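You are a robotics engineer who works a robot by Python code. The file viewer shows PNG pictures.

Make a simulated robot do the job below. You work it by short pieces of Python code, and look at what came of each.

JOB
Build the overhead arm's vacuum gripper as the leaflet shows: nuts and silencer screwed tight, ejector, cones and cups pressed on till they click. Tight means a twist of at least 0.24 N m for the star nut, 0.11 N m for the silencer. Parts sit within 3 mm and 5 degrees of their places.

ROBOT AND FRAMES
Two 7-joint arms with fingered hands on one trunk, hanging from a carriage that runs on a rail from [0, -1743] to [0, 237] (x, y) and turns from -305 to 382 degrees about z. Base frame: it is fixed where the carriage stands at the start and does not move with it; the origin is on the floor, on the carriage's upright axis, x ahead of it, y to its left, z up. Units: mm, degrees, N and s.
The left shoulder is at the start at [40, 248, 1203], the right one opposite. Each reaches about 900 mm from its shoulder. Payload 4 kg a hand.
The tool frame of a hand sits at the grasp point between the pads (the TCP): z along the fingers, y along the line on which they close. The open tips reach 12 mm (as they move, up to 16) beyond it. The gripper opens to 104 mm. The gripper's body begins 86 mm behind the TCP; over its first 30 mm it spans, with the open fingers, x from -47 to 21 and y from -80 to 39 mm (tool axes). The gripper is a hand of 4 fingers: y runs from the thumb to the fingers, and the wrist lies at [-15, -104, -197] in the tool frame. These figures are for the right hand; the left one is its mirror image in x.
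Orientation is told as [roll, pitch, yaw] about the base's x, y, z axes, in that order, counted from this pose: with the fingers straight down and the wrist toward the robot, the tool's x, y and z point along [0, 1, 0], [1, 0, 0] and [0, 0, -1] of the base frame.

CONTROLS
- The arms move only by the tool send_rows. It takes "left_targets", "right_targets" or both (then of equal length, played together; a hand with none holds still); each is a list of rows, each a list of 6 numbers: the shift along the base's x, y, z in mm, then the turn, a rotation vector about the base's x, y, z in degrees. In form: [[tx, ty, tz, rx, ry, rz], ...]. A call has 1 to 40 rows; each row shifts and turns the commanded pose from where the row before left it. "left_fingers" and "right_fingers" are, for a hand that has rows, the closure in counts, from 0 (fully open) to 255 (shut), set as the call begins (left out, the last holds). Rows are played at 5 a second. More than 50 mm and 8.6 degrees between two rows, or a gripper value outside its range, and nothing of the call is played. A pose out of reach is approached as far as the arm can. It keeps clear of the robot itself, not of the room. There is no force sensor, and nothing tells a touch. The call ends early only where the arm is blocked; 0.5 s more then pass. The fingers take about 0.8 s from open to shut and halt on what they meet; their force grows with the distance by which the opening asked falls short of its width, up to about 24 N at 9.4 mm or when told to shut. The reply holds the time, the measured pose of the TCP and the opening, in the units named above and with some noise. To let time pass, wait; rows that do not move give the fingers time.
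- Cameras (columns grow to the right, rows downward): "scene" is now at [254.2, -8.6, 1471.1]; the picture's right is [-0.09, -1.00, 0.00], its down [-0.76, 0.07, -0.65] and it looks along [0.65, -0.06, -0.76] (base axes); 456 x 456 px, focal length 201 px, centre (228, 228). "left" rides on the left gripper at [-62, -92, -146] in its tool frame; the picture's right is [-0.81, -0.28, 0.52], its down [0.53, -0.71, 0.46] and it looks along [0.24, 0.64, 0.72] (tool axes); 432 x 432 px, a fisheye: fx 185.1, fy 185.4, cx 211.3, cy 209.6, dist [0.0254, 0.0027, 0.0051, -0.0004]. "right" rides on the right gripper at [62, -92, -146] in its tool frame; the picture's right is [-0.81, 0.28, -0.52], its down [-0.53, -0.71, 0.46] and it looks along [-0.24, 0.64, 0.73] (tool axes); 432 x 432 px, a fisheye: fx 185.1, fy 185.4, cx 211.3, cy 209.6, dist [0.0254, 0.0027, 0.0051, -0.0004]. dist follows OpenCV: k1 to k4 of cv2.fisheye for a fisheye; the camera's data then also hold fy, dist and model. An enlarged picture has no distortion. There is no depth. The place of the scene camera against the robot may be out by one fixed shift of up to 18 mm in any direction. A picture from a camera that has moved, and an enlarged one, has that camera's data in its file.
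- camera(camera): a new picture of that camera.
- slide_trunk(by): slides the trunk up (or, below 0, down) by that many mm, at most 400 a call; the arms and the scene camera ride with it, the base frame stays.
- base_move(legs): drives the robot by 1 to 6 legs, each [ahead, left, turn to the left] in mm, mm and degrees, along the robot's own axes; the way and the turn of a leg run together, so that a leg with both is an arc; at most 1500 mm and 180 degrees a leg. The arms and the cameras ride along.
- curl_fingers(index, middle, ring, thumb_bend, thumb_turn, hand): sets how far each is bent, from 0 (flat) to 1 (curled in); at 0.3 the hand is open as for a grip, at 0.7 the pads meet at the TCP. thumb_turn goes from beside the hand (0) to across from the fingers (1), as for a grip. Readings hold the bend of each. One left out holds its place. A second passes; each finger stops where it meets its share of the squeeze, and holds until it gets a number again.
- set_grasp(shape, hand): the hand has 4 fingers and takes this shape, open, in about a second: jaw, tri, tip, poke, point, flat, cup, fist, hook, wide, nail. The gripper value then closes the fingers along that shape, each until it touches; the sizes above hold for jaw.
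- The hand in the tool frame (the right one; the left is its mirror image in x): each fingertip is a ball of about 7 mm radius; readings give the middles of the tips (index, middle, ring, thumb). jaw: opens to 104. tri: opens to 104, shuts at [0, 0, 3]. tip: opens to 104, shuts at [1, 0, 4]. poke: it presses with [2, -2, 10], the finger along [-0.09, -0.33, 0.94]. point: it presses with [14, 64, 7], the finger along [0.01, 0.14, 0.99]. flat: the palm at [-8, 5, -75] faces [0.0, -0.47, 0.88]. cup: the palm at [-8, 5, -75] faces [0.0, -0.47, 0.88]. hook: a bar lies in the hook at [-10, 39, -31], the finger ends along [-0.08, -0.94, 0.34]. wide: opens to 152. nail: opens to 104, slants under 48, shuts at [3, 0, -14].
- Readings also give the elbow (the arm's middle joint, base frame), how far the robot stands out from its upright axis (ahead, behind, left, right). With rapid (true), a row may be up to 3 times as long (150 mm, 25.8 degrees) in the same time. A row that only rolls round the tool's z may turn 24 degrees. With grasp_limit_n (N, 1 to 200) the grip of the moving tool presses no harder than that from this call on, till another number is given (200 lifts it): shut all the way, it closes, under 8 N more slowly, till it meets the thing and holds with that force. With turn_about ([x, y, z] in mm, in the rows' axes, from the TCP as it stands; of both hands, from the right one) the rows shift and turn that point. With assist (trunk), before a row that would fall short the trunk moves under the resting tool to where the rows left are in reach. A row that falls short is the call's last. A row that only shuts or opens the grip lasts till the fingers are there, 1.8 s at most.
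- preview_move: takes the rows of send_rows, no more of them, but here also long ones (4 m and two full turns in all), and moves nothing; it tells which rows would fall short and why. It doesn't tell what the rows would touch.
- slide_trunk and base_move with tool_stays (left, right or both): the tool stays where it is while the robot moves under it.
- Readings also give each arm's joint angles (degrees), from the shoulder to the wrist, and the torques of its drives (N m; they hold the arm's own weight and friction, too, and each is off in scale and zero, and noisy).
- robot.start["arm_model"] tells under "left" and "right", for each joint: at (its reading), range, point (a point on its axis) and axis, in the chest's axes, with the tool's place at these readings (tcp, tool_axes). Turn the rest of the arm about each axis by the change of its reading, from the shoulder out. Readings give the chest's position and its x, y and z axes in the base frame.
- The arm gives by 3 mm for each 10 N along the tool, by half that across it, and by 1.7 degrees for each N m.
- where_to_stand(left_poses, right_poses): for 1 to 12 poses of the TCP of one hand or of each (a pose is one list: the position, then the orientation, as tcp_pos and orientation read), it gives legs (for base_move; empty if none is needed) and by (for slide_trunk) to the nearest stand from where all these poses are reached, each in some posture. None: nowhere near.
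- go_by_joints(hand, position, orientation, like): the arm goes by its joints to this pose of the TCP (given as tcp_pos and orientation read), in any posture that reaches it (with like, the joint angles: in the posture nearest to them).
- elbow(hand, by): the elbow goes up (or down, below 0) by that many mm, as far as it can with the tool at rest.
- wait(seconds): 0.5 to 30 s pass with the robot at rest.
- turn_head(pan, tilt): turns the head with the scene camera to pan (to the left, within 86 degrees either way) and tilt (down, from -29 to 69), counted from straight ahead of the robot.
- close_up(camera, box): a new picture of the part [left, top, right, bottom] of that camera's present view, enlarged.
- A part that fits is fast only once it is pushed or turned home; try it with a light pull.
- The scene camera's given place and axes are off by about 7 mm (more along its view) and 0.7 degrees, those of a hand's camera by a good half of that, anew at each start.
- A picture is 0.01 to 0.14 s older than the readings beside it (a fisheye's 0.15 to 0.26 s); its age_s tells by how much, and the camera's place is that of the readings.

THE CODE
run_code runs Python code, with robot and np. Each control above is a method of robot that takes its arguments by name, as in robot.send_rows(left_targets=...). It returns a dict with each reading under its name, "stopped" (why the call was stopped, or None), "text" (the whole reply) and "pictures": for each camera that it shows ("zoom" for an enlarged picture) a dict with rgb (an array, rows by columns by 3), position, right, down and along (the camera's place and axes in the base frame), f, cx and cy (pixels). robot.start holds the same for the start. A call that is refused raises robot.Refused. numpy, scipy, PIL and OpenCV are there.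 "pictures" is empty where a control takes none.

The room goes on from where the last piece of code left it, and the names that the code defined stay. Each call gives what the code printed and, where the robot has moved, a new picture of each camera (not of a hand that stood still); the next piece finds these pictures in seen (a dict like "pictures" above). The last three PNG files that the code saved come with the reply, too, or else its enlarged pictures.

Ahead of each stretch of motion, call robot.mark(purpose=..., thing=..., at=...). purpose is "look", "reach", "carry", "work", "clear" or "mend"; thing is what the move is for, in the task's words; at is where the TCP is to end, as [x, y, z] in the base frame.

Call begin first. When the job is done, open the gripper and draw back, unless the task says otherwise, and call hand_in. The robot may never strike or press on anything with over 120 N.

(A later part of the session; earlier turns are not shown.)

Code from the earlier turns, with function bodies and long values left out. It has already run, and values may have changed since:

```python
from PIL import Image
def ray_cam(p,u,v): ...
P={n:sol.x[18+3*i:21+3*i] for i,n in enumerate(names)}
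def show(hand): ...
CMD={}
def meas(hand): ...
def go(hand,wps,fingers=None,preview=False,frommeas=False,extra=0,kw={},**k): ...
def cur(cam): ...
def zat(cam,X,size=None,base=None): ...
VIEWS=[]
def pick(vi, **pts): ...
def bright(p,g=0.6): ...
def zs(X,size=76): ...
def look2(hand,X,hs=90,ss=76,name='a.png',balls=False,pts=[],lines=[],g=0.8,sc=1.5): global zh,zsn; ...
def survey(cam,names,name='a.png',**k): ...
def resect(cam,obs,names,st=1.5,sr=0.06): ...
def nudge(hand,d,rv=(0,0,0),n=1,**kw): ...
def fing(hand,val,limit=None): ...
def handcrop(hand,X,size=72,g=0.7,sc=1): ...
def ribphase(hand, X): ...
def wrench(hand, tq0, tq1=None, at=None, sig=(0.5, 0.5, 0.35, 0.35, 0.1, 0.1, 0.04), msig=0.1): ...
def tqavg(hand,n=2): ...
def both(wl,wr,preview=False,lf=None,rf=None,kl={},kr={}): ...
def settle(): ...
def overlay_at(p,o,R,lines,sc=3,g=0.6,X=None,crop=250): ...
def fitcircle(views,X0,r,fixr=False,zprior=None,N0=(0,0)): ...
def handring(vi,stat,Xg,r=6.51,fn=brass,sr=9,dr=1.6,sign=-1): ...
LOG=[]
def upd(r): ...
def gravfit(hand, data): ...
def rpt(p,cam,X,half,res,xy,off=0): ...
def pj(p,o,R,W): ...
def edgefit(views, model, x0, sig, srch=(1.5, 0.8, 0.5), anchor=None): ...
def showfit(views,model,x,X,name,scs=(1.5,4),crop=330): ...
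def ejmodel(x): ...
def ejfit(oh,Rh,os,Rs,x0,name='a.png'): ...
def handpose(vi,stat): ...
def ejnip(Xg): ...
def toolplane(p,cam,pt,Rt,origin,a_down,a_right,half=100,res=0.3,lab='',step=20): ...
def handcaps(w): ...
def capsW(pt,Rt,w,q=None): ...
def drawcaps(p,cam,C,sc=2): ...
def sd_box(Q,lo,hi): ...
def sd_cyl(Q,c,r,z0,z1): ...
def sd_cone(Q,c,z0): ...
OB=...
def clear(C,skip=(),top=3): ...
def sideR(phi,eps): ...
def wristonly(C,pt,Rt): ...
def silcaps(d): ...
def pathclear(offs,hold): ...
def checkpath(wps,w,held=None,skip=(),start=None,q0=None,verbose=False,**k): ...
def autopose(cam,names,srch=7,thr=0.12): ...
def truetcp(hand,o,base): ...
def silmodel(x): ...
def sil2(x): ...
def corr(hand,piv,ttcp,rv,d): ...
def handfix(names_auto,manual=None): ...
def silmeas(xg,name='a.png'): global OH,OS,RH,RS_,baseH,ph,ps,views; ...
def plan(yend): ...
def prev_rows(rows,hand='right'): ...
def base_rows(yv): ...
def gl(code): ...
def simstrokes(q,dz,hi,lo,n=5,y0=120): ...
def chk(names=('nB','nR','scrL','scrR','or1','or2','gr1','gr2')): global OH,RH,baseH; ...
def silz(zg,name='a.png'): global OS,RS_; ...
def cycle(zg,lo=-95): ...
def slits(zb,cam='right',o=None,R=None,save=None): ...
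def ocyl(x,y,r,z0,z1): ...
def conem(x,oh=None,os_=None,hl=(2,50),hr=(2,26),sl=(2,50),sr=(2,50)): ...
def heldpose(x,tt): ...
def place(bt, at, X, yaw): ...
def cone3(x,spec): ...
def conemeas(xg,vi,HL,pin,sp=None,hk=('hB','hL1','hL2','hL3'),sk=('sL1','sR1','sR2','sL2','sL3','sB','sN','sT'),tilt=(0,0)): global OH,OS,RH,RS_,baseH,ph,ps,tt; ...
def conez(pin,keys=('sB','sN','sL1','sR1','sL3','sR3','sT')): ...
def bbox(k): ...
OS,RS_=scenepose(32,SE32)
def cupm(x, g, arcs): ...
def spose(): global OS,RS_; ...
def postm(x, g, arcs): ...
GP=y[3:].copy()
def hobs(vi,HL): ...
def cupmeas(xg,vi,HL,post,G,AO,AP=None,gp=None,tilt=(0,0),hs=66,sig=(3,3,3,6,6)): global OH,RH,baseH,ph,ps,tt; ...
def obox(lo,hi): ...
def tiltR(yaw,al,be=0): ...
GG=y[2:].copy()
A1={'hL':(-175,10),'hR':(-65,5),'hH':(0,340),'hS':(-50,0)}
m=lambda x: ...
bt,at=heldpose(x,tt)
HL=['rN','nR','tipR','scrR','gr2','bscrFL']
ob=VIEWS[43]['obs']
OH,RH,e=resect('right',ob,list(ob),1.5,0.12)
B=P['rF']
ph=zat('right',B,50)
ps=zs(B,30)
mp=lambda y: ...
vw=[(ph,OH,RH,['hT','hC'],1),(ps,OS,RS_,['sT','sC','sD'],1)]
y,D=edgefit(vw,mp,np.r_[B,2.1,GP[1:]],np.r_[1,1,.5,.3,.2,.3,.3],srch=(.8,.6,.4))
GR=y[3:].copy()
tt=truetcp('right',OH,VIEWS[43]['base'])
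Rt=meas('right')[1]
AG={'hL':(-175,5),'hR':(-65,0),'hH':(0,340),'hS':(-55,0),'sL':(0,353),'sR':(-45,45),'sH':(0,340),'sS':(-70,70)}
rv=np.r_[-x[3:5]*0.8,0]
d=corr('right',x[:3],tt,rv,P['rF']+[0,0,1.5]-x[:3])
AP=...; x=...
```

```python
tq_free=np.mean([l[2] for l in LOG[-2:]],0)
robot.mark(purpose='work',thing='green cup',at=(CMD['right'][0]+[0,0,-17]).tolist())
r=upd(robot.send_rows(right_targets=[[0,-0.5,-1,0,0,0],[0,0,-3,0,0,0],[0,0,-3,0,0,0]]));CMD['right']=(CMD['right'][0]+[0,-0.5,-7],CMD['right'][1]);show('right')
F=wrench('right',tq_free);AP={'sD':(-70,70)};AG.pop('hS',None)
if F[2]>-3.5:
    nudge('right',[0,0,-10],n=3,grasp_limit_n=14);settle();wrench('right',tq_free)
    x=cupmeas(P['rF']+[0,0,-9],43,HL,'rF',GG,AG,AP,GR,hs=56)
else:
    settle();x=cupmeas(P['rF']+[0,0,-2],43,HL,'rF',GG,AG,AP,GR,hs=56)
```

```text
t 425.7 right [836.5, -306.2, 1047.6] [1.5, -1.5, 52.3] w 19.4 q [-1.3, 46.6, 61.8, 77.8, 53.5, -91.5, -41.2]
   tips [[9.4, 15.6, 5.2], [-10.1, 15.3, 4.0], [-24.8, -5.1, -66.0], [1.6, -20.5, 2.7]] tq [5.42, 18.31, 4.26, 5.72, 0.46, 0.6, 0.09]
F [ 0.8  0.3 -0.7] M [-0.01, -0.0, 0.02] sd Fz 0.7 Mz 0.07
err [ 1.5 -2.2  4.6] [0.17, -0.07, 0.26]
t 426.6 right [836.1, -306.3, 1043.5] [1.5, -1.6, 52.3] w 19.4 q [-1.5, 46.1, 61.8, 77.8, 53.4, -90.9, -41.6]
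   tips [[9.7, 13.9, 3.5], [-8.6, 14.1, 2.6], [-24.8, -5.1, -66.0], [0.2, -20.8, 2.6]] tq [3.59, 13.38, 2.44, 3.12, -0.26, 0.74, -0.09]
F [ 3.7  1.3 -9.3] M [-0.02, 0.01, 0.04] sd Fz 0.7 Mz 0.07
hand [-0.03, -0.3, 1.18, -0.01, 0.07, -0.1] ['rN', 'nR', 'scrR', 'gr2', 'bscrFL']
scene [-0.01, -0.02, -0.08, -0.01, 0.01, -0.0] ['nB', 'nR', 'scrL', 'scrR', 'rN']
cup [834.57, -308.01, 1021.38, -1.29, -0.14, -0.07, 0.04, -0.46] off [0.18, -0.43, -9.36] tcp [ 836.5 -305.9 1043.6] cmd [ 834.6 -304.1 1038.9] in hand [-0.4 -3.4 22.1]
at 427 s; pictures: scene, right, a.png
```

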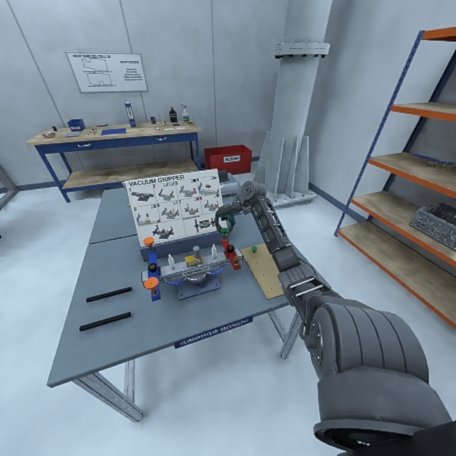

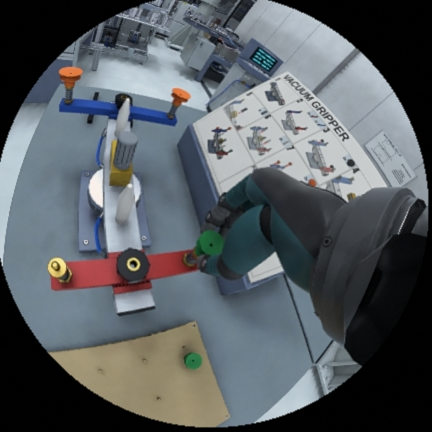

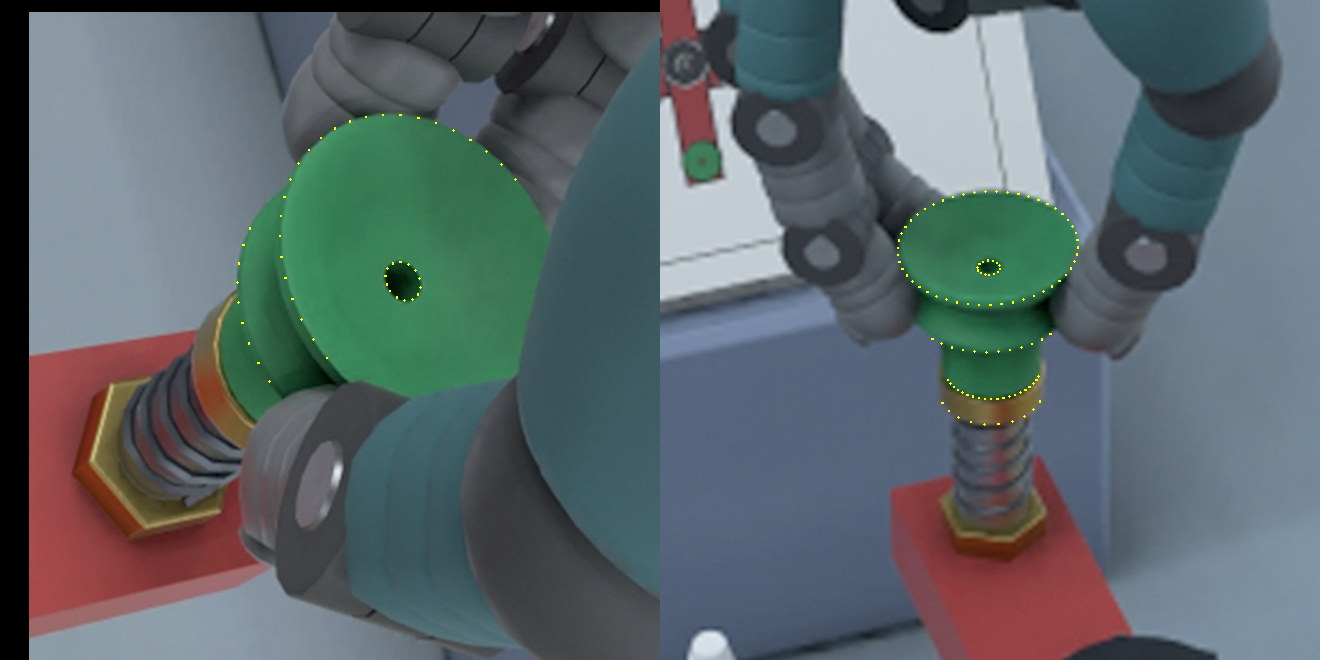

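```python
nudge('right',[0,0,-2],n=1);wrench('right',tq_free)
nudge('right',[0,0,11],n=3);settle();wrench('right',tq_free)
x=cupmeas(P['rF']+[0,0,-8.5],43,HL,'rF',GG,AG,AP,GR,hs=56)
```

```text
err [ 1.5 -2.1  6.4] [0.17, -0.07, 0.26]
t 427.4 right [836.1, -306.2, 1043.3] [1.5, -1.6, 52.3] w 19.8 q [-1.5, 46.0, 61.8, 77.9, 53.4, -90.9, -41.6]
   tips [[9.7, 13.9, 3.5], [-8.6, 14.1, 2.6], [-24.8, -5.1, -66.0], [0.2, -20.8, 2.6]] tq [3.16, 12.96, 2.53, 2.6, -0.4, 0.47, -0.08]
F [  3.3   0.8 -10.8] M [0.02, -0.02, 0.04] sd Fz 0.7 Mz 0.07
err [ 0.7 -2.5 -3.8] [0.14, 0.21, 0.16]
t 428.5 right [835.3, -306.6, 1044.1] [1.7, -1.4, 52.2] w 18.6 q [-1.4, 46.4, 61.7, 77.7, 53.4, -91.3, -41.3]
   tips [[9.8, 14.8, 4.4], [-9.9, 14.0, 4.5], [-24.8, -5.1, -66.0], [0.2, -20.8, 2.6]] tq [7.21, 20.7, 5.9, 8.08, 1.18, 0.45, 0.15]
F [-2.7  0.1  6.5] M [-0.01, -0.03, 0.06] sd Fz 0.7 Mz 0.07
hand [0.13, 0.44, 0.85, -0.03, 0.07, 0.03] ['rN', 'nR', 'scrR', 'gr2', 'bscrFL']
scene [-0.03, -0.03, -0.05, -0.01, 0.01, -0.0] ['nB', 'nR', 'scrL', 'scrR', 'rN']
cup [834.4, -307.98, 1021.46, -1.11, 0.32, -0.05, 0.06, -0.38] off [0.02, -0.41, -9.27] tcp [ 836.3 -306.7 1045.5] cmd [ 834.6 -304.1 1047.9] in hand [ 0.1 -2.8 24. ]
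at 429 s; pictures: scene, a.png
```

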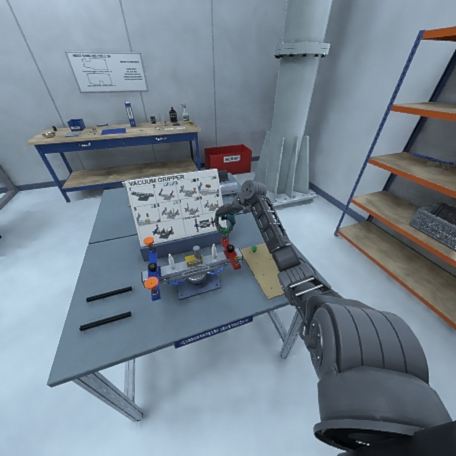

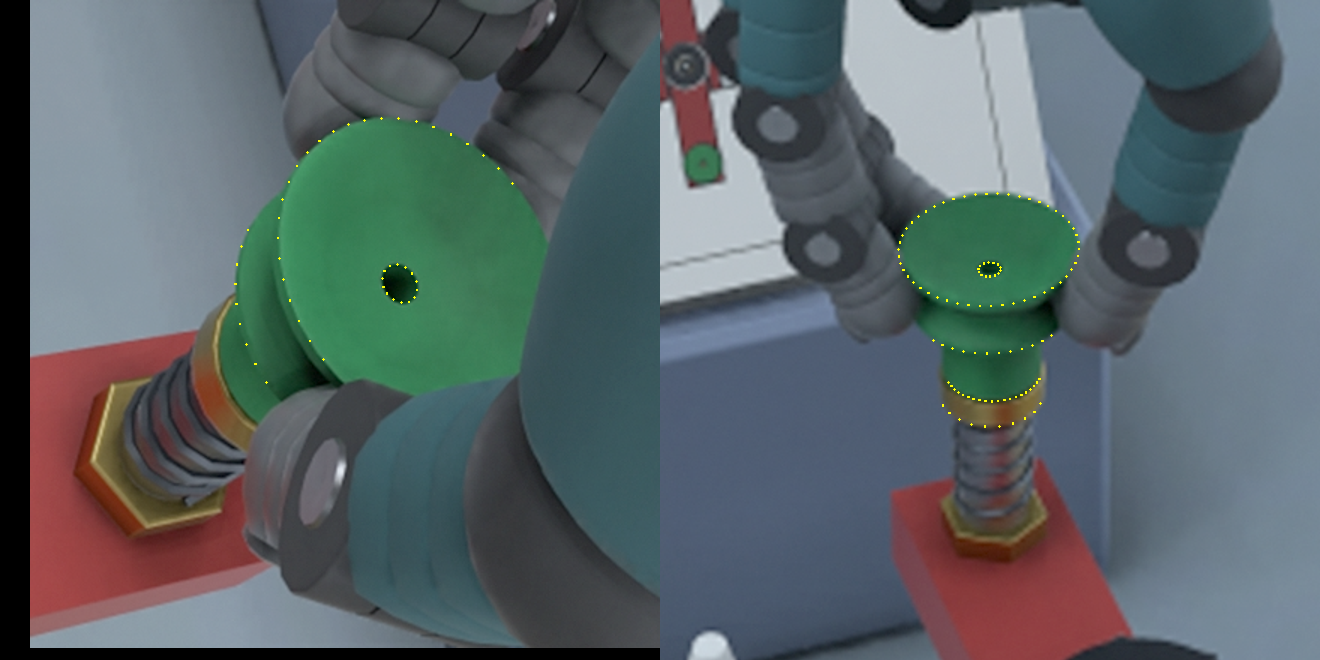

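```python
robot.mark(purpose='clear',thing='green cup',at=[835,-330,1090])
fing('right',125)
OB['cupRF']=ocyl(834.4,-307.6,15,1021,1048);SE32=['nB','nR','scrL','scrR','rN','gr2']
G2=np.array([840.5,-466.5,879.6]);pc,Rc=CMD['right']
wps=[(pc+[0,0,48],Rc),([840,-450,1075],[0,0,22]),([G2[0]+0.5,G2[1]+2.8,985],[0,0,12]),([G2[0]+0.8,G2[1]+2.8,881.5],[0,0,12])]
kw=dict(blend=[20,60,45])
q,end=checkpath(wps,34,**kw);r=go('right',wps,preview=True,**kw)
if 'every row' in r['text']:
    robot.mark(purpose='reach',thing='green cup',at=[G2[0],G2[1],881.5])
    go('right',wps,**kw);settle()
    v=survey('right',['gr2','bscrFL','bscrFR','bscrNL','nR'],'b.png',cols=8,srch=5)
    look2('right',G2,hs=100,ss=44)
```

```text
fingers 125 err [ 1.5 -1.7  0.2] w 53.4 tq [5.3, 17.94, 4.58, 5.61, 0.48, 0.46, 0.09] tips [[9.0, 34.1, 3.9], [-9.0, 34.1, 4.5], [0.4, -35.8, 3.2]]
12 rows; least clearances [(10.0, 11, 'board', 'thumbtip'), (10.6, 0, 'cupRF', 'thumbtip'), (11.7, 10, 'gr2', 'thumbtip'), (28.5, 9, 'gr2', 'thumbtip')] q end [ -7.  33.  74.  69.  32. -66. -28.] margin 49 elbow [ 402.6 -409.2 1049.8]
12 rows: every row is in reach
right fingertips at the last pose, as now bent (base frame): [[874.0, -450.0, 877.0], [878.0, -468.0, 877.0], [841.0, -492.0, 937.0], [808.0, -474.0, 878.0]]
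rows 12 err [-0.7 -3.2 -1.4] [-0.08, -0.12, 0.3]
["right joints allow a turn about the tool's z of: [120.0, -50.0]"]
t 433.1 right [840.6, -466.9, 880.1] [-0.1, -0.1, 12.3] w 53.3 q [-6.6, 33.5, 74.7, 68.4, 32.1, -65.9, -28.8]
   tips [[8.4, 33.1, 3.8], [-9.0, 34.1, 4.5], [-25.3, -7.7, -55.5], [0.4, -35.8, 3.2]] tq [2.62, 17.97, 3.01, 6.82, 0.3, 0.68, 0.16]
view 44 right ['gr2', 'bscrFL', 'bscrFR', 'nR']
at 434 s; pictures: scene, right, b.png, a.png
```

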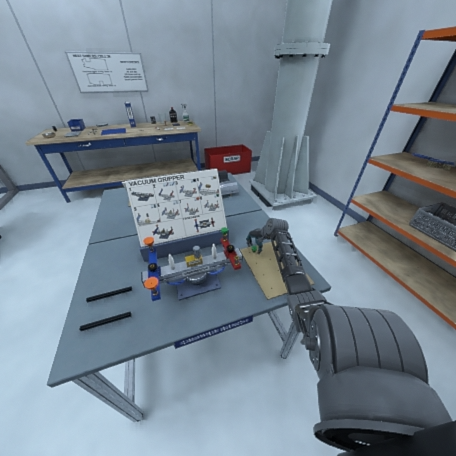

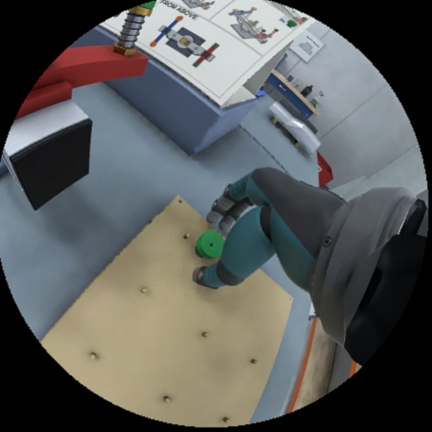

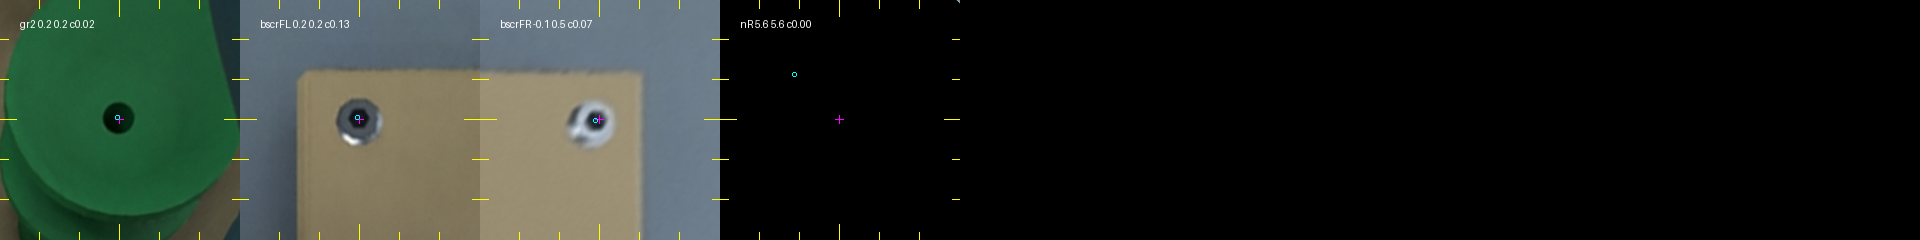

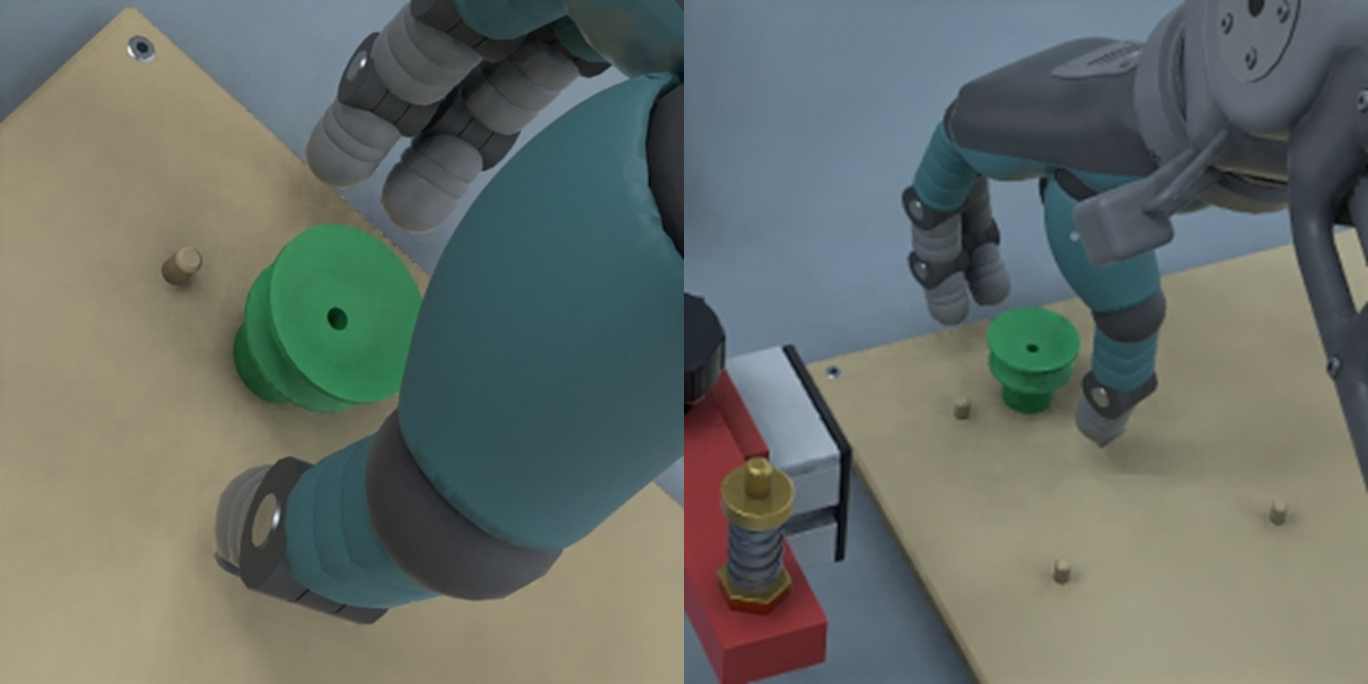

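```python
pick(44,nR=None);ob=VIEWS[44]['obs'];baseH=VIEWS[44]['base']
OH,RH,e=resect('right',ob,list(ob),1.5,0.1);print(np.round(e,2))
tt=truetcp('right',OH,baseH);Rt=meas('right')[1];g=Rt.T@(np.r_[P['gr2'][:2],877.8]-tt);print('true tcp',tt,'cmd',CMD['right'][0],'groove centre in tool',g)
d=Rt@(g-[0,-2.6,3.7]);print(d)
if np.linalg.norm(d)>1.0: nudge('right',d*0.85)
fing('right',255,limit=9)
ob=hobs(44,['bscrFL','bscrFR']);OH,RH,e=resect('right',ob,list(ob),1.5,0.1);baseH=cur('right');tt=truetcp('right',OH,baseH);print(list(ob))
ph=zat('right',G2,50);m=lambda x:cupm(x,GG,A1);views=[(ph,OH,RH,list(A1),1)]
x,D=edgefit(views,m,np.r_[G2[:2],857.6,0,0],np.r_[3,3,1,8,8],srch=(2,1.3,.8,.5,.3));print(np.round(x,2).tolist())
showfit(views,m,x,G2,'a.png',scs=(1.8,),crop=340)
bt,at=heldpose(x,tt);print(tt,bt,np.round(at,3).tolist())
```

```text
[-0.3 -0.1  0.  -0.1 -0.   0.1]
true tcp [ 840.9 -466.9  881.1] cmd [ 841.3 -463.7  881.5] groove centre in tool [ 0.6 -0.4  3.3]
[2.1 1.1 0.4]
err [-0.  -2.4 -0.1] [-0.06, -0.22, 0.3]
t 434.2 right [843.0, -465.2, 881.7] [-0.1, -0.2, 12.3] w 53.3 q [-6.3, 33.9, 74.4, 67.8, 32.0, -65.7, -28.7]
   tips [[8.4, 33.1, 3.8], [-9.0, 34.1, 4.5], [-25.3, -7.7, -55.5], [0.4, -35.8, 3.2]] tq [1.94, 17.32, 3.34, 7.4, 0.23, 0.44, 0.13]
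fingers 255 err [-0.3 -2.1 -0.1] w 19.2 tq [2.73, 17.55, 3.1, 7.21, 0.36, 0.57, 0.09] tips [[8.9, 12.6, 3.8], [-8.7, 14.9, 4.6], [-0.1, -21.9, 2.7]]
['bscrFL', 'bscrFR']
[840.7, -466.98, 857.73, -1.41, 2.73]
[ 843.5 -465.   881.4] [-1.3 -3.2 23.7] [0.012, 0.054, -0.998]
at 436 s; pictures: scene, right, a.png
```

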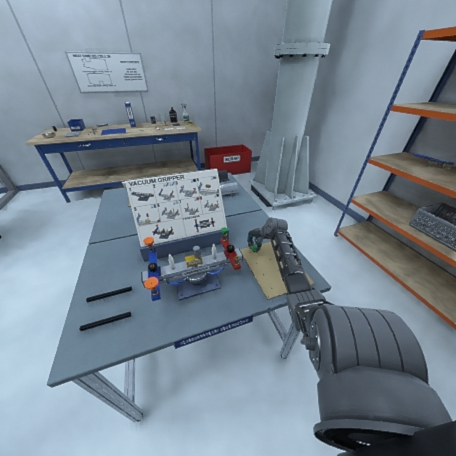

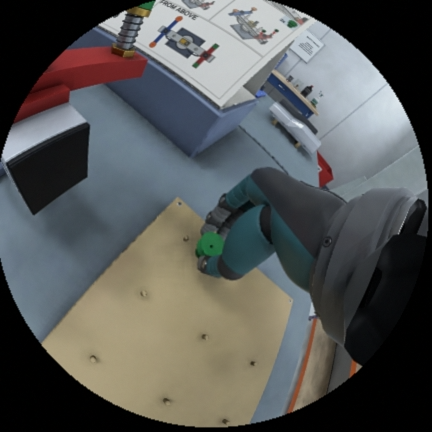

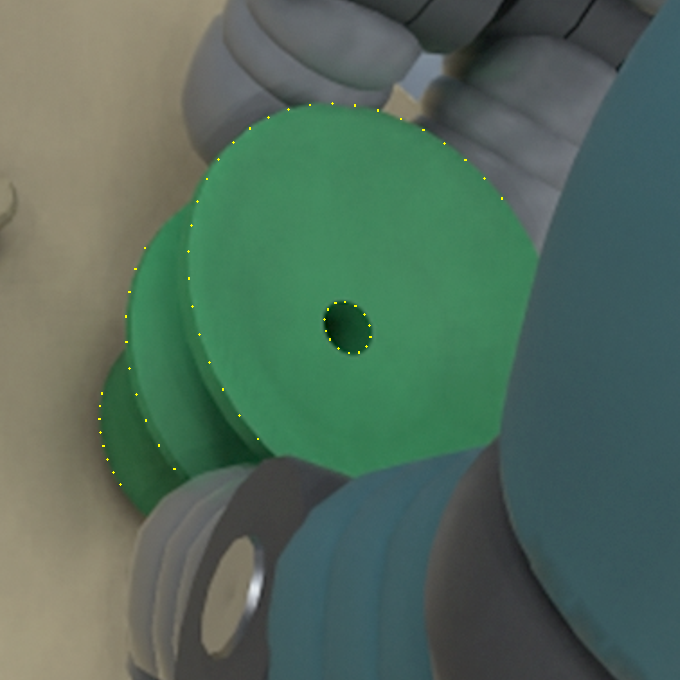

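```python
OB.pop('gr2',None);SE32=['nB','nR','scrL','scrR','rN'];pc,Rc=CMD['right']
held=[(bt+at*8,bt+at*10,8.2),(bt+at*20,bt+at*21,15)]
at2=at*0.5+np.array([0,0.01,-0.5]);at2/=np.linalg.norm(at2)
pT,RT=place(bt,at2,P['rN']+[0,0,15],52);pT=pT+[-1.2,2.5,0]
wps=[(pc+[0,0,80],Rc),([790,-430,1090],[0,0,28]),(pT+[0,0,28],RT),(pT,RT)]
kw=dict(blend=[45,70,18])
q,end=checkpath(wps,19,held=held,**kw);r=go('right',wps,preview=True,**kw)
if 'every row' in r['text']:
    robot.mark(purpose='carry',thing='green cup',at=pT.tolist())
    go('right',wps,**kw);settle()
    v=survey('right',['rN','nR','tipR','scrL','scrR','bscrNL','bscrFL'],'b.png',cols=8,srch=5)
    look2('right',P['rN']+[0,0,20],hs=80,ss=36)
```

```text
13 rows; least clearances [(11.7, 0, 'board', 'held'), (14.4, 12, 'rN', 'held'), (26.1, 11, 'rN', 'held'), (33.3, 1, 'pegs', 'held')] q end [ -10.   26.   73.  116.   54. -105.  -32.] margin 10 elbow [ 365.2 -409.9 1029.4]
13 rows: every row is in reach
right fingertips at the last pose, as now bent (base frame): [[688.0, -289.0, 1065.0], [703.0, -299.0, 1065.0], [701.0, -328.0, 1129.0], [674.0, -322.0, 1065.0]]
rows 13 err [-0.  -2.7 -0.5] [0.03, 0.05, 0.11]
["right joints allow a turn about the tool's z of: [90.0, -120.0]"]
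t 439.3 right [685.8, -304.9, 1068.9] [0.4, -2.1, 52.1] w 19.2 q [-22.0, 29.6, 72.7, 115.7, 62.4, -96.4, -26.8]
   tips [[8.9, 12.6, 3.8], [-8.8, 13.2, 3.8], [-24.9, -3.5, -65.5], [-0.1, -21.9, 2.7]] tq [1.27, 12.51, 5.48, 3.99, 0.35, 0.7, 0.08]
view 45 right ['rN', 'nR', 'tipR', 'scrL', 'scrR', 'bscrNL', 'bscrFL']
at 440 s; pictures: scene, right, b.png, a.png
```

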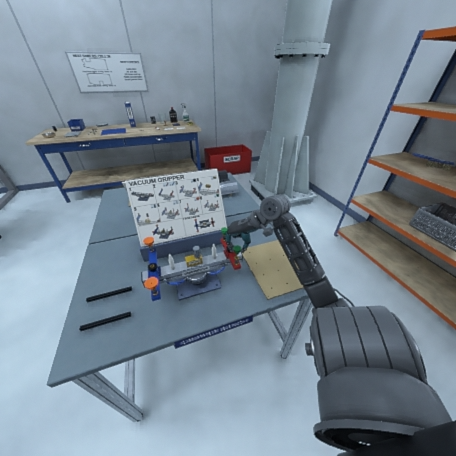

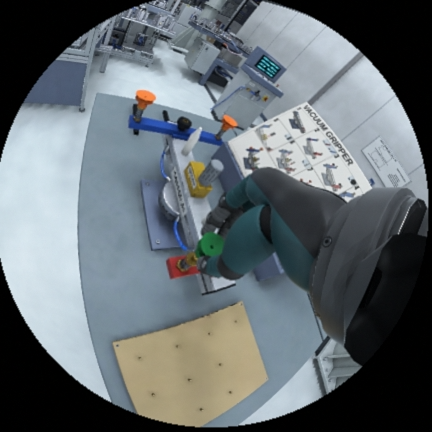

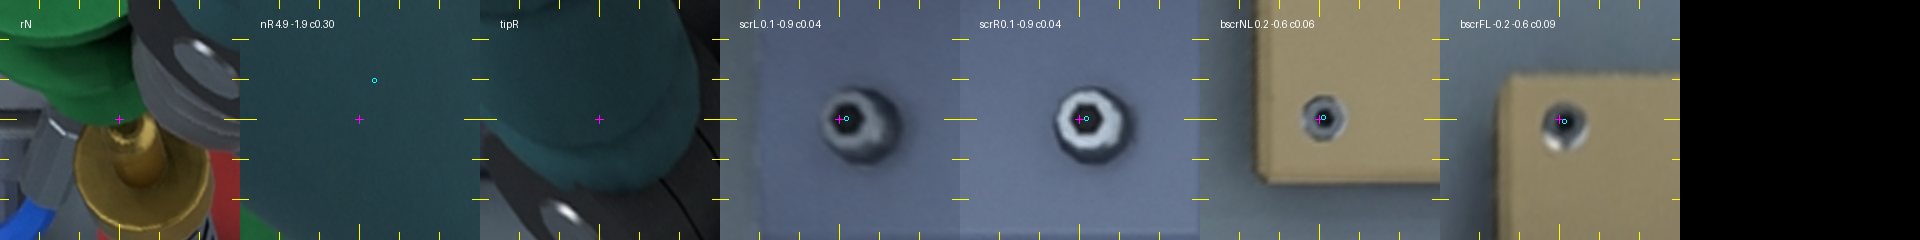

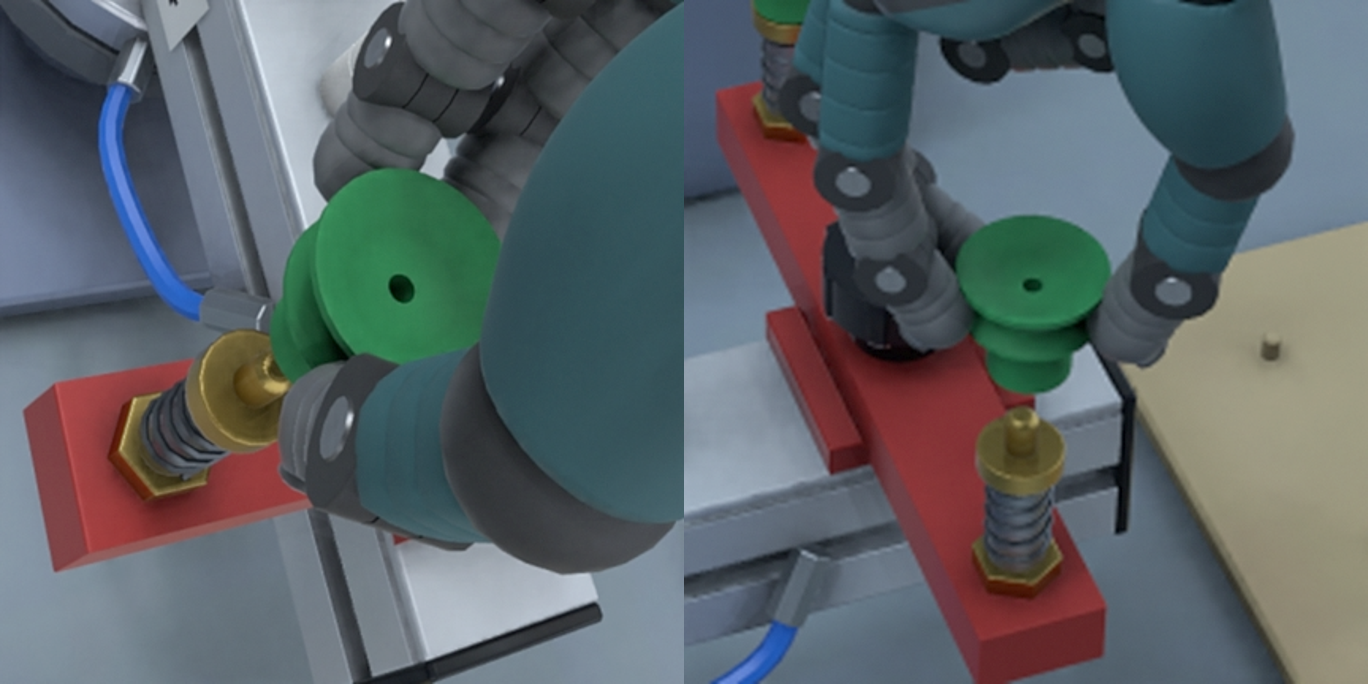

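```python
pick(45,nR=None);HL=['scrL','scrR','bscrNL','bscrFL'];SE32=['nB','scrL','scrR','rN']
ob=VIEWS[45]['obs'];OH,RH,e=resect('right',ob,list(ob),1.5,0.12);print(np.round(e,2))
spose();B=P['rN'];ph=zat('right',B,50);ps=zs(B,30)
AP={'hC':(-120,30),'sT':(120,240),'sC':(-130,130),'sD':(-70,70)}
mp=lambda y:postm(y[:3],GR,AP);vw=[(ph,OH,RH,['hC'],0.3),(ps,OS,RS_,['sT','sC','sD'],1)]
y,D=edgefit(vw,mp,B.copy(),np.r_[1,1,.1],srch=(.8,.6,.4));print('post',np.round(y,2).tolist(),B);showfit(vw,mp,y,B,'b.png',scs=(1.5,1.7),crop=220)
P['rN']=y[:3].copy();tt=truetcp('right',OH,VIEWS[45]['base']);Rt=meas('right')[1]
AG={'hL':(-175,5),'hR':(-65,0),'hH':(0,340),'hS':(-55,0),'sL':(0,353),'sR':(-45,45),'sH':(0,340),'sS':(-70,70)}
AP={'hC':(-110,30),'sC':(-100,100),'sD':(-70,70)}
x=cupmeas(tt+Rt@bt,45,HL,'rN',GG,AG,AP,GR,hs=60)
```

```text
[-0.2  0.7  0.4 -0.  -0.   0. ]
scene [-0.02, -0.02, -0.04, -0.01, 0.01, 0.0] ['nB', 'scrL', 'scrR']
post [686.78, -307.15, 1030.61] [ 686.5 -307.2 1030.6]
hand [-0.26, 0.75, 0.42, -0.02, -0.01, 0.01] ['scrL', 'scrR', 'bscrNL', 'bscrFL']
scene [-0.02, -0.02, -0.04, -0.01, 0.01, 0.0] ['nB', 'scrL', 'scrR']
cup [685.3, -308.04, 1045.69, -0.7, -1.37, 0.04, -0.02, 0.06] off [-1.48, -0.89, 15.08] tcp [ 686.  -304.7 1068.8] cmd [ 685.8 -302.2 1069.4] in hand [-1.7 -3.9 23. ]
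at 440 s; pictures: b.png, a.png
```

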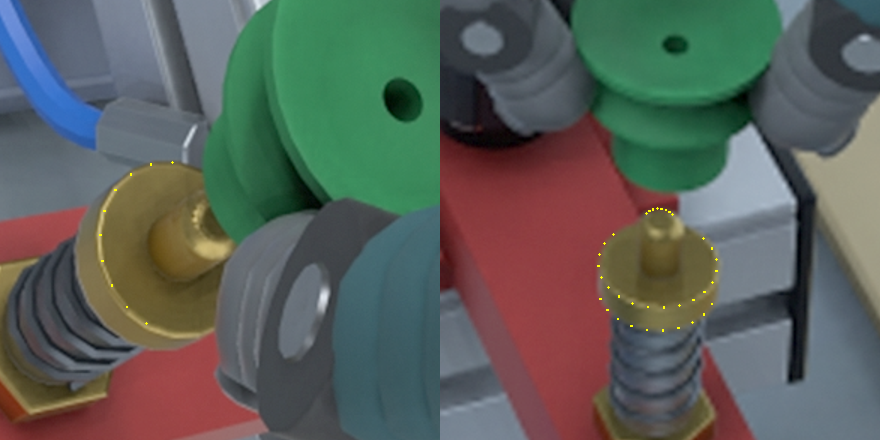

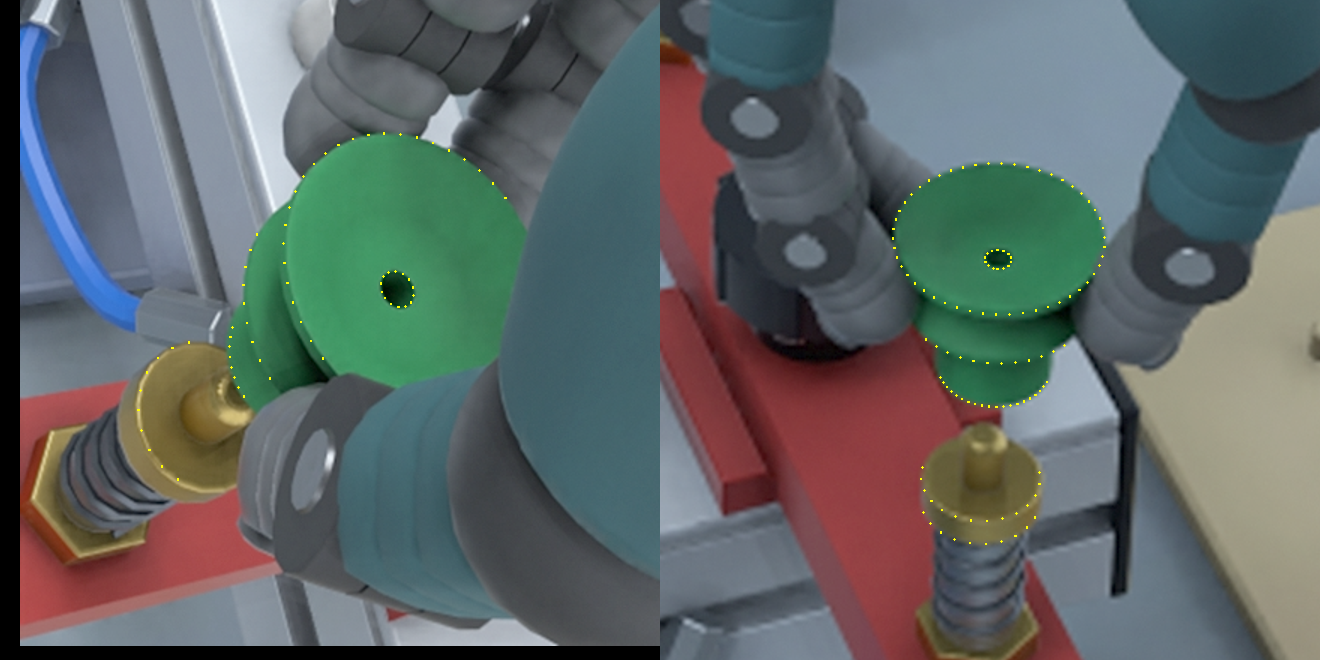

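```python
P['rN']=np.array([686.6,-307.4,1030.6])
rv=np.r_[-x[3:5]*0.6,0];d=corr('right',x[:3],tt,rv,P['rN']+[0,0,2]-x[:3]);print(d)
nudge('right',d,rv,n=3);settle()
AP={'hC':(-60,20),'sC':(-100,100),'sD':(-70,70)}
x=cupmeas(P['rN']+[0,0,2],45,HL,'rN',GG,AG,AP,GR,hs=56)
```

```text
[  1.6   0.5 -13.1]
err [ 0.1 -3.2  0.2] [0.07, 0.13, 0.24]
t 440.9 right [687.6, -304.9, 1056.5] [1.4, -1.9, 52.2] w 19.2 q [-21.9, 28.9, 71.9, 114.3, 62.2, -95.5, -27.6]
   tips [[8.9, 12.6, 3.8], [-8.8, 13.2, 3.8], [-24.9, -3.5, -65.5], [-0.1, -21.9, 2.7]] tq [1.53, 12.87, 5.47, 4.59, 0.43, 0.49, 0.2]
hand [-0.27, -0.75, -1.05, -0.08, -0.01, -0.08] ['scrL', 'scrR', 'bscrNL', 'bscrFL']
scene [-0.0, -0.03, -0.04, -0.01, 0.01, 0.0] ['nB', 'scrL', 'scrR']
cup [686.57, -307.31, 1033.1, -0.32, -0.4, -0.05, 0.07, 0.07] off [-0.03, 0.09, 2.5] tcp [ 687.3 -304.1 1056.5] cmd [ 687.5 -301.7 1056.3] in hand [-2.  -3.8 23.2]
at 441 s; pictures: scene, right, a.png
```

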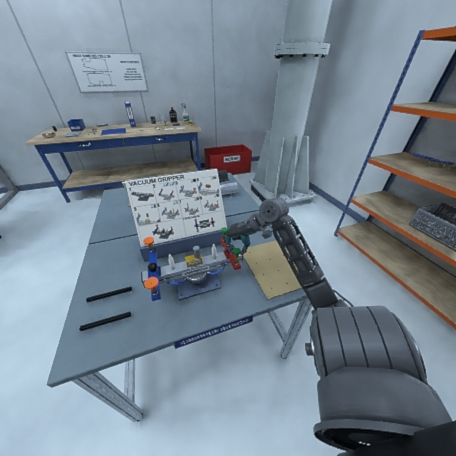

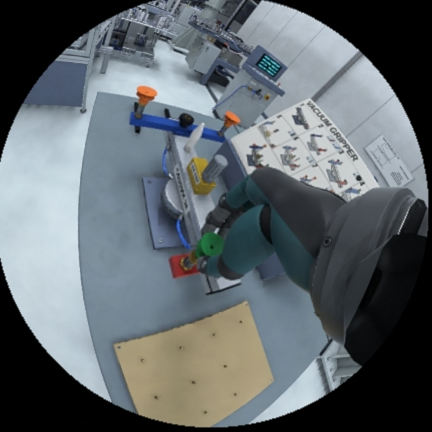

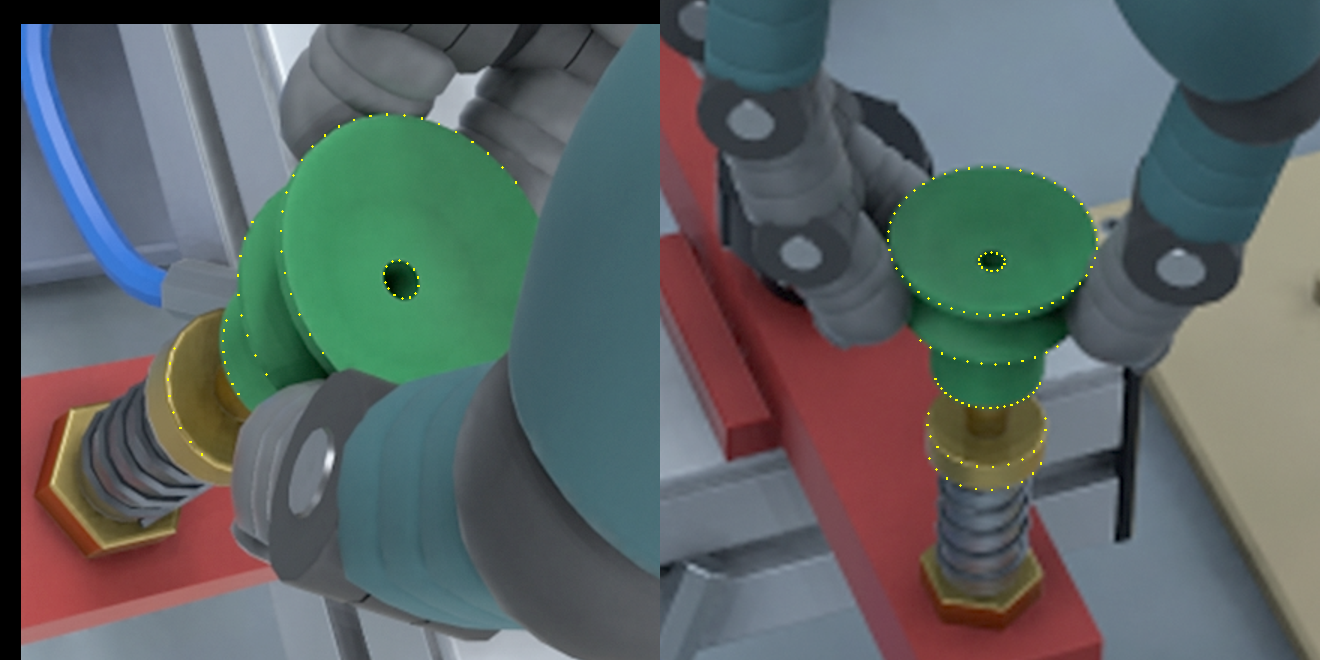

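```python
tq_free=np.mean([l[2] for l in LOG[-2:]],0)
robot.mark(purpose='work',thing='green cup',at=(CMD['right'][0]+[0,0,-19]).tolist())
nudge('right',[0,0,-8],n=3);F=wrench('right',tq_free);AP={'sD':(-70,70)};AG.pop('hS',None)
if F[2]>-3.5:
    nudge('right',[0,0,-11.5],n=3,grasp_limit_n=14);settle();wrench('right',tq_free)
    x=cupmeas(P['rN']+[0,0,-9],45,HL,'rN',GG,AG,AP,GR,hs=56)
else:
    settle();x=cupmeas(P['rN']+[0,0,-2],45,HL,'rN',GG,AG,AP,GR,hs=56)
```

```text
err [-0.2 -2.1 -0.4] [0.07, 0.13, 0.24]
t 442.2 right [687.3, -303.8, 1047.9] [1.4, -1.9, 52.2] w 19.2 q [-22.0, 28.2, 71.4, 114.1, 61.8, -94.7, -28.2]
   tips [[8.9, 12.6, 3.8], [-9.0, 14.8, 3.6], [-24.9, -3.5, -65.5], [-0.1, -21.9, 2.7]] tq [1.06, 12.0, 5.27, 4.33, 0.28, 0.66, 0.04]
F [ 0.9 -0.  -1.2] M [0.01, -0.03, 0.09] sd Fz 0.8 Mz 0.07
err [ 1.2 -2.8  5.3] [0.02, -0.08, 0.54]
t 443.2 right [688.7, -304.5, 1042.1] [1.2, -2.0, 52.5] w 18.0 q [-22.2, 27.6, 71.0, 114.0, 61.5, -93.8, -29.0]
   tips [[8.9, 12.6, 3.8], [-7.9, 13.1, 2.5], [-24.9, -3.5, -65.5], [-0.1, -21.9, 2.7]] tq [-1.64, 7.44, 2.27, 0.36, -0.88, 0.51, -0.11]
F [  5.3   1.5 -15. ] M [0.02, -0.03, 0.06] sd Fz 0.8 Mz 0.07
hand [-0.3, -0.04, -0.46, -0.06, -0.0, 0.01] ['scrL', 'scrR', 'bscrNL', 'bscrFL']
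scene [-0.02, -0.02, -0.02, -0.01, 0.01, 0.0] ['nB', 'scrL', 'scrR']
cup [686.15, -307.32, 1022.0, -0.79, -0.4, -0.06, -0.01, -0.17] off [-0.45, 0.08, -8.6] tcp [ 688.  -304.2 1042.5] cmd [ 687.5 -301.7 1036.8] in hand [-0.8 -4.3 20.4]
at 444 s; pictures: scene, right, a.png
```

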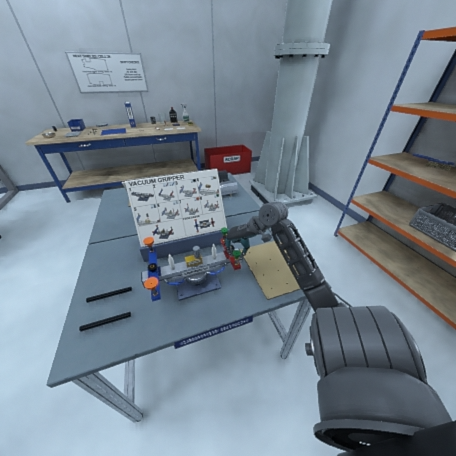

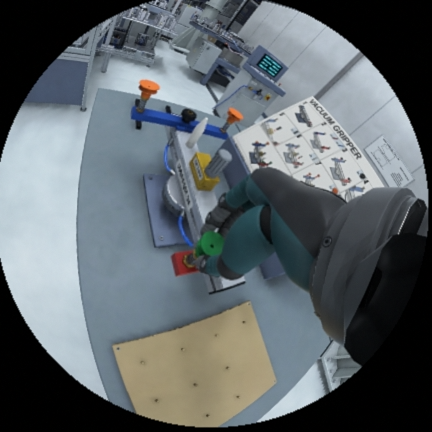

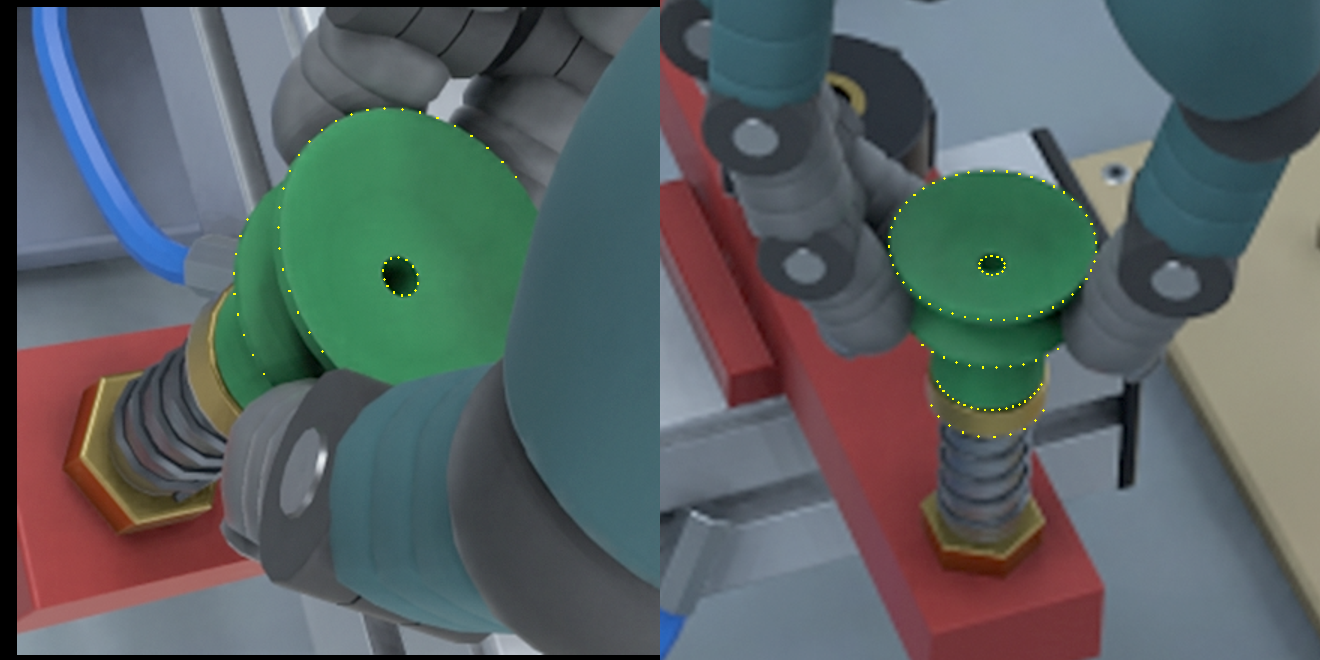

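```python
nudge('right',[0,0,10],n=3);settle();wrench('right',tq_free)
x=cupmeas(P['rN']+[0,0,-8.5],45,HL,'rN',GG,AG,AP,GR,hs=56)
```

```text
err [-0.3 -1.9 -2.7] [-0.06, -0.02, 0.34]
t 444.5 right [687.2, -303.6, 1044.1] [1.2, -1.9, 52.3] w 16.9 q [-22.1, 27.9, 71.1, 113.9, 61.6, -94.2, -28.7]
   tips [[8.9, 12.6, 3.8], [-8.1, 14.0, 4.0], [-24.9, -3.5, -65.5], [-0.1, -21.9, 2.7]] tq [2.41, 13.71, 5.33, 5.78, 0.79, 0.84, 0.23]
F [0.8 2.4 3.4] M [-0.02, -0.05, 0.09] sd Fz 0.8 Mz 0.07
hand [-0.06, 0.35, -0.45, -0.05, -0.01, -0.06] ['scrL', 'scrR', 'bscrNL', 'bscrFL']
scene [-0.03, -0.02, -0.01, -0.01, 0.01, 0.0] ['nB', 'scrL', 'scrR']
cup [686.09, -307.41, 1021.92, -1.13, 0.11, -0.02, 0.07, -0.13] off [-0.51, -0.01, -8.68] tcp [ 687.8 -303.7 1044.6] cmd [ 687.5 -301.7 1046.8] in hand [-1.4 -4.8 22.5]
at 445 s; pictures: scene, a.png
```

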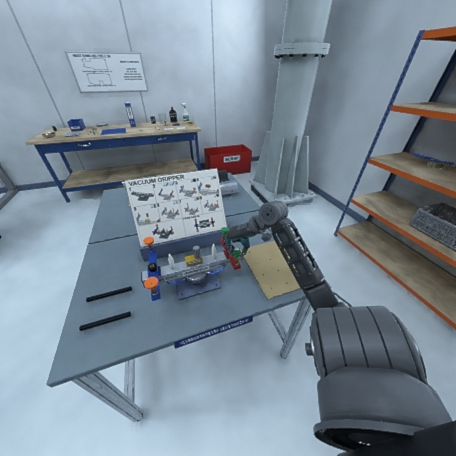

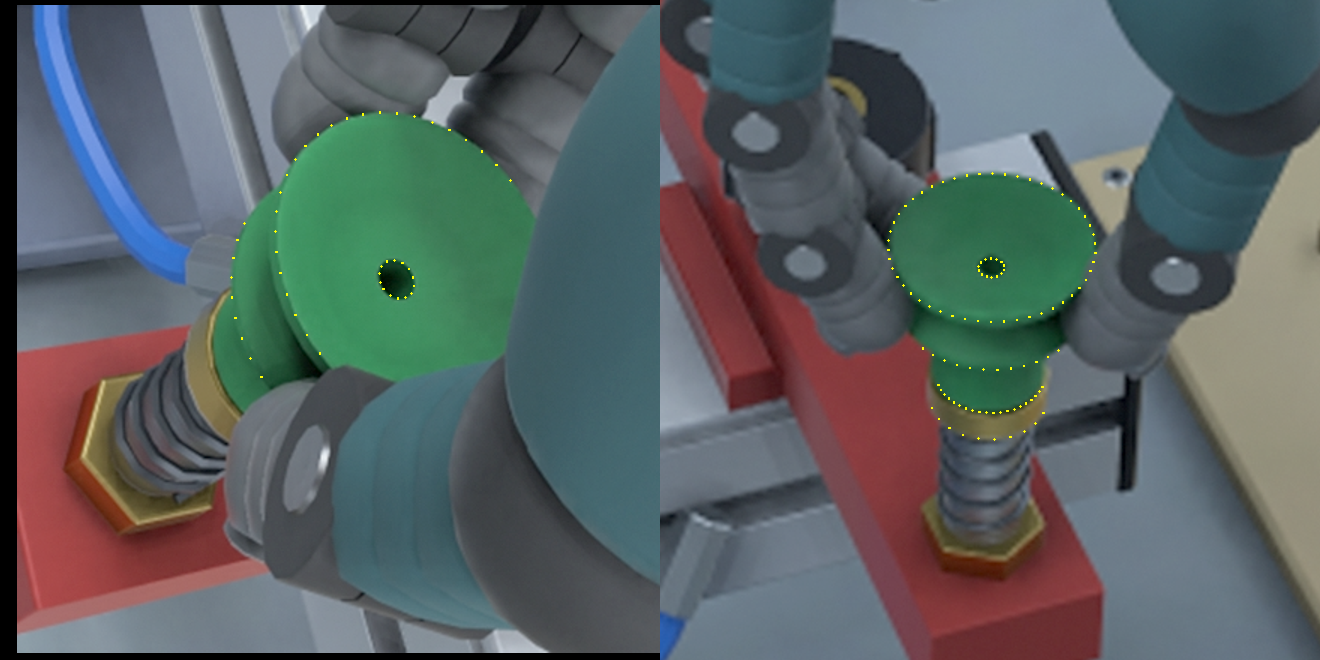

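```python
pc,Rc=CMD['right'];pE=np.array([590,-420,1130.])
robot.mark(purpose='clear',thing='green cup',at=pE.tolist())
fing('right',110,limit=200)
OB['cupRN']=ocyl(686.6,-307.4,15,1021,1048)
wps=[(pc+[0,0,55],Rc),(pE,[0,0,35])]
q,end=checkpath(wps,38,blend=[25]);r=go('right',wps,preview=True,blend=[25])
if 'every row' in r['text']:
    go('right',wps,fingers=0 if False else 70,blend=[25]);settle()
p=zs(np.array([760,-150,1000.]),130);Image.fromarray(bright(p,0.8)['rgb']).resize((1140,1140),Image.BICUBIC).save('a.png')
```

```text
fingers 110 err [ 1.3 -1.3 -0.7] w 59.6 tq [0.76, 12.23, 5.33, 4.33, 0.38, 0.57, 0.09] tips [[8.5, 36.7, 3.9], [-7.8, 37.0, 4.2], [-0.1, -37.6, 2.8]]
8 rows; least clearances [(11.7, 0, 'cupRN', 'thumbtip'), (25.6, 1, 'cupRN', 'thumbtip'), (47.9, 2, 'cupRN', 'middletip'), (53.3, 3, 'cupRN', 'middletip')] q end [ -27.   22.   98.  130.   67. -112.  -18.] margin 3 elbow [ 298.  -482.2 1047.6]
8 rows: every row is in reach
right fingertips at the last pose, as now bent (base frame): [[616.0, -394.0, 1125.0], [626.0, -407.0, 1125.0], [600.0, -447.0, 1185.0], [560.0, -444.0, 1126.0]]
rows 8 err [ 0.7 -3.5 -0.5] [0.17, -0.24, 0.6]
["right joints allow a turn about the tool's z of: [80.0, -90.0]"]
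t 448.3 right [590.7, -423.5, 1129.5] [0.0, -0.3, 35.6] w 75.6 q [-43.4, 19.5, 97.8, 129.2, 75.9, -98.0, -14.8]
   tips [[8.6, 43.9, 4.2], [-8.2, 45.4, 3.7], [-24.7, -7.2, -56.1], [0.0, -46.2, 2.8]] tq [-4.86, 8.25, 5.98, 1.94, 0.2, 0.61, 0.11]
at 449 s; pictures: scene, right, a.png
```

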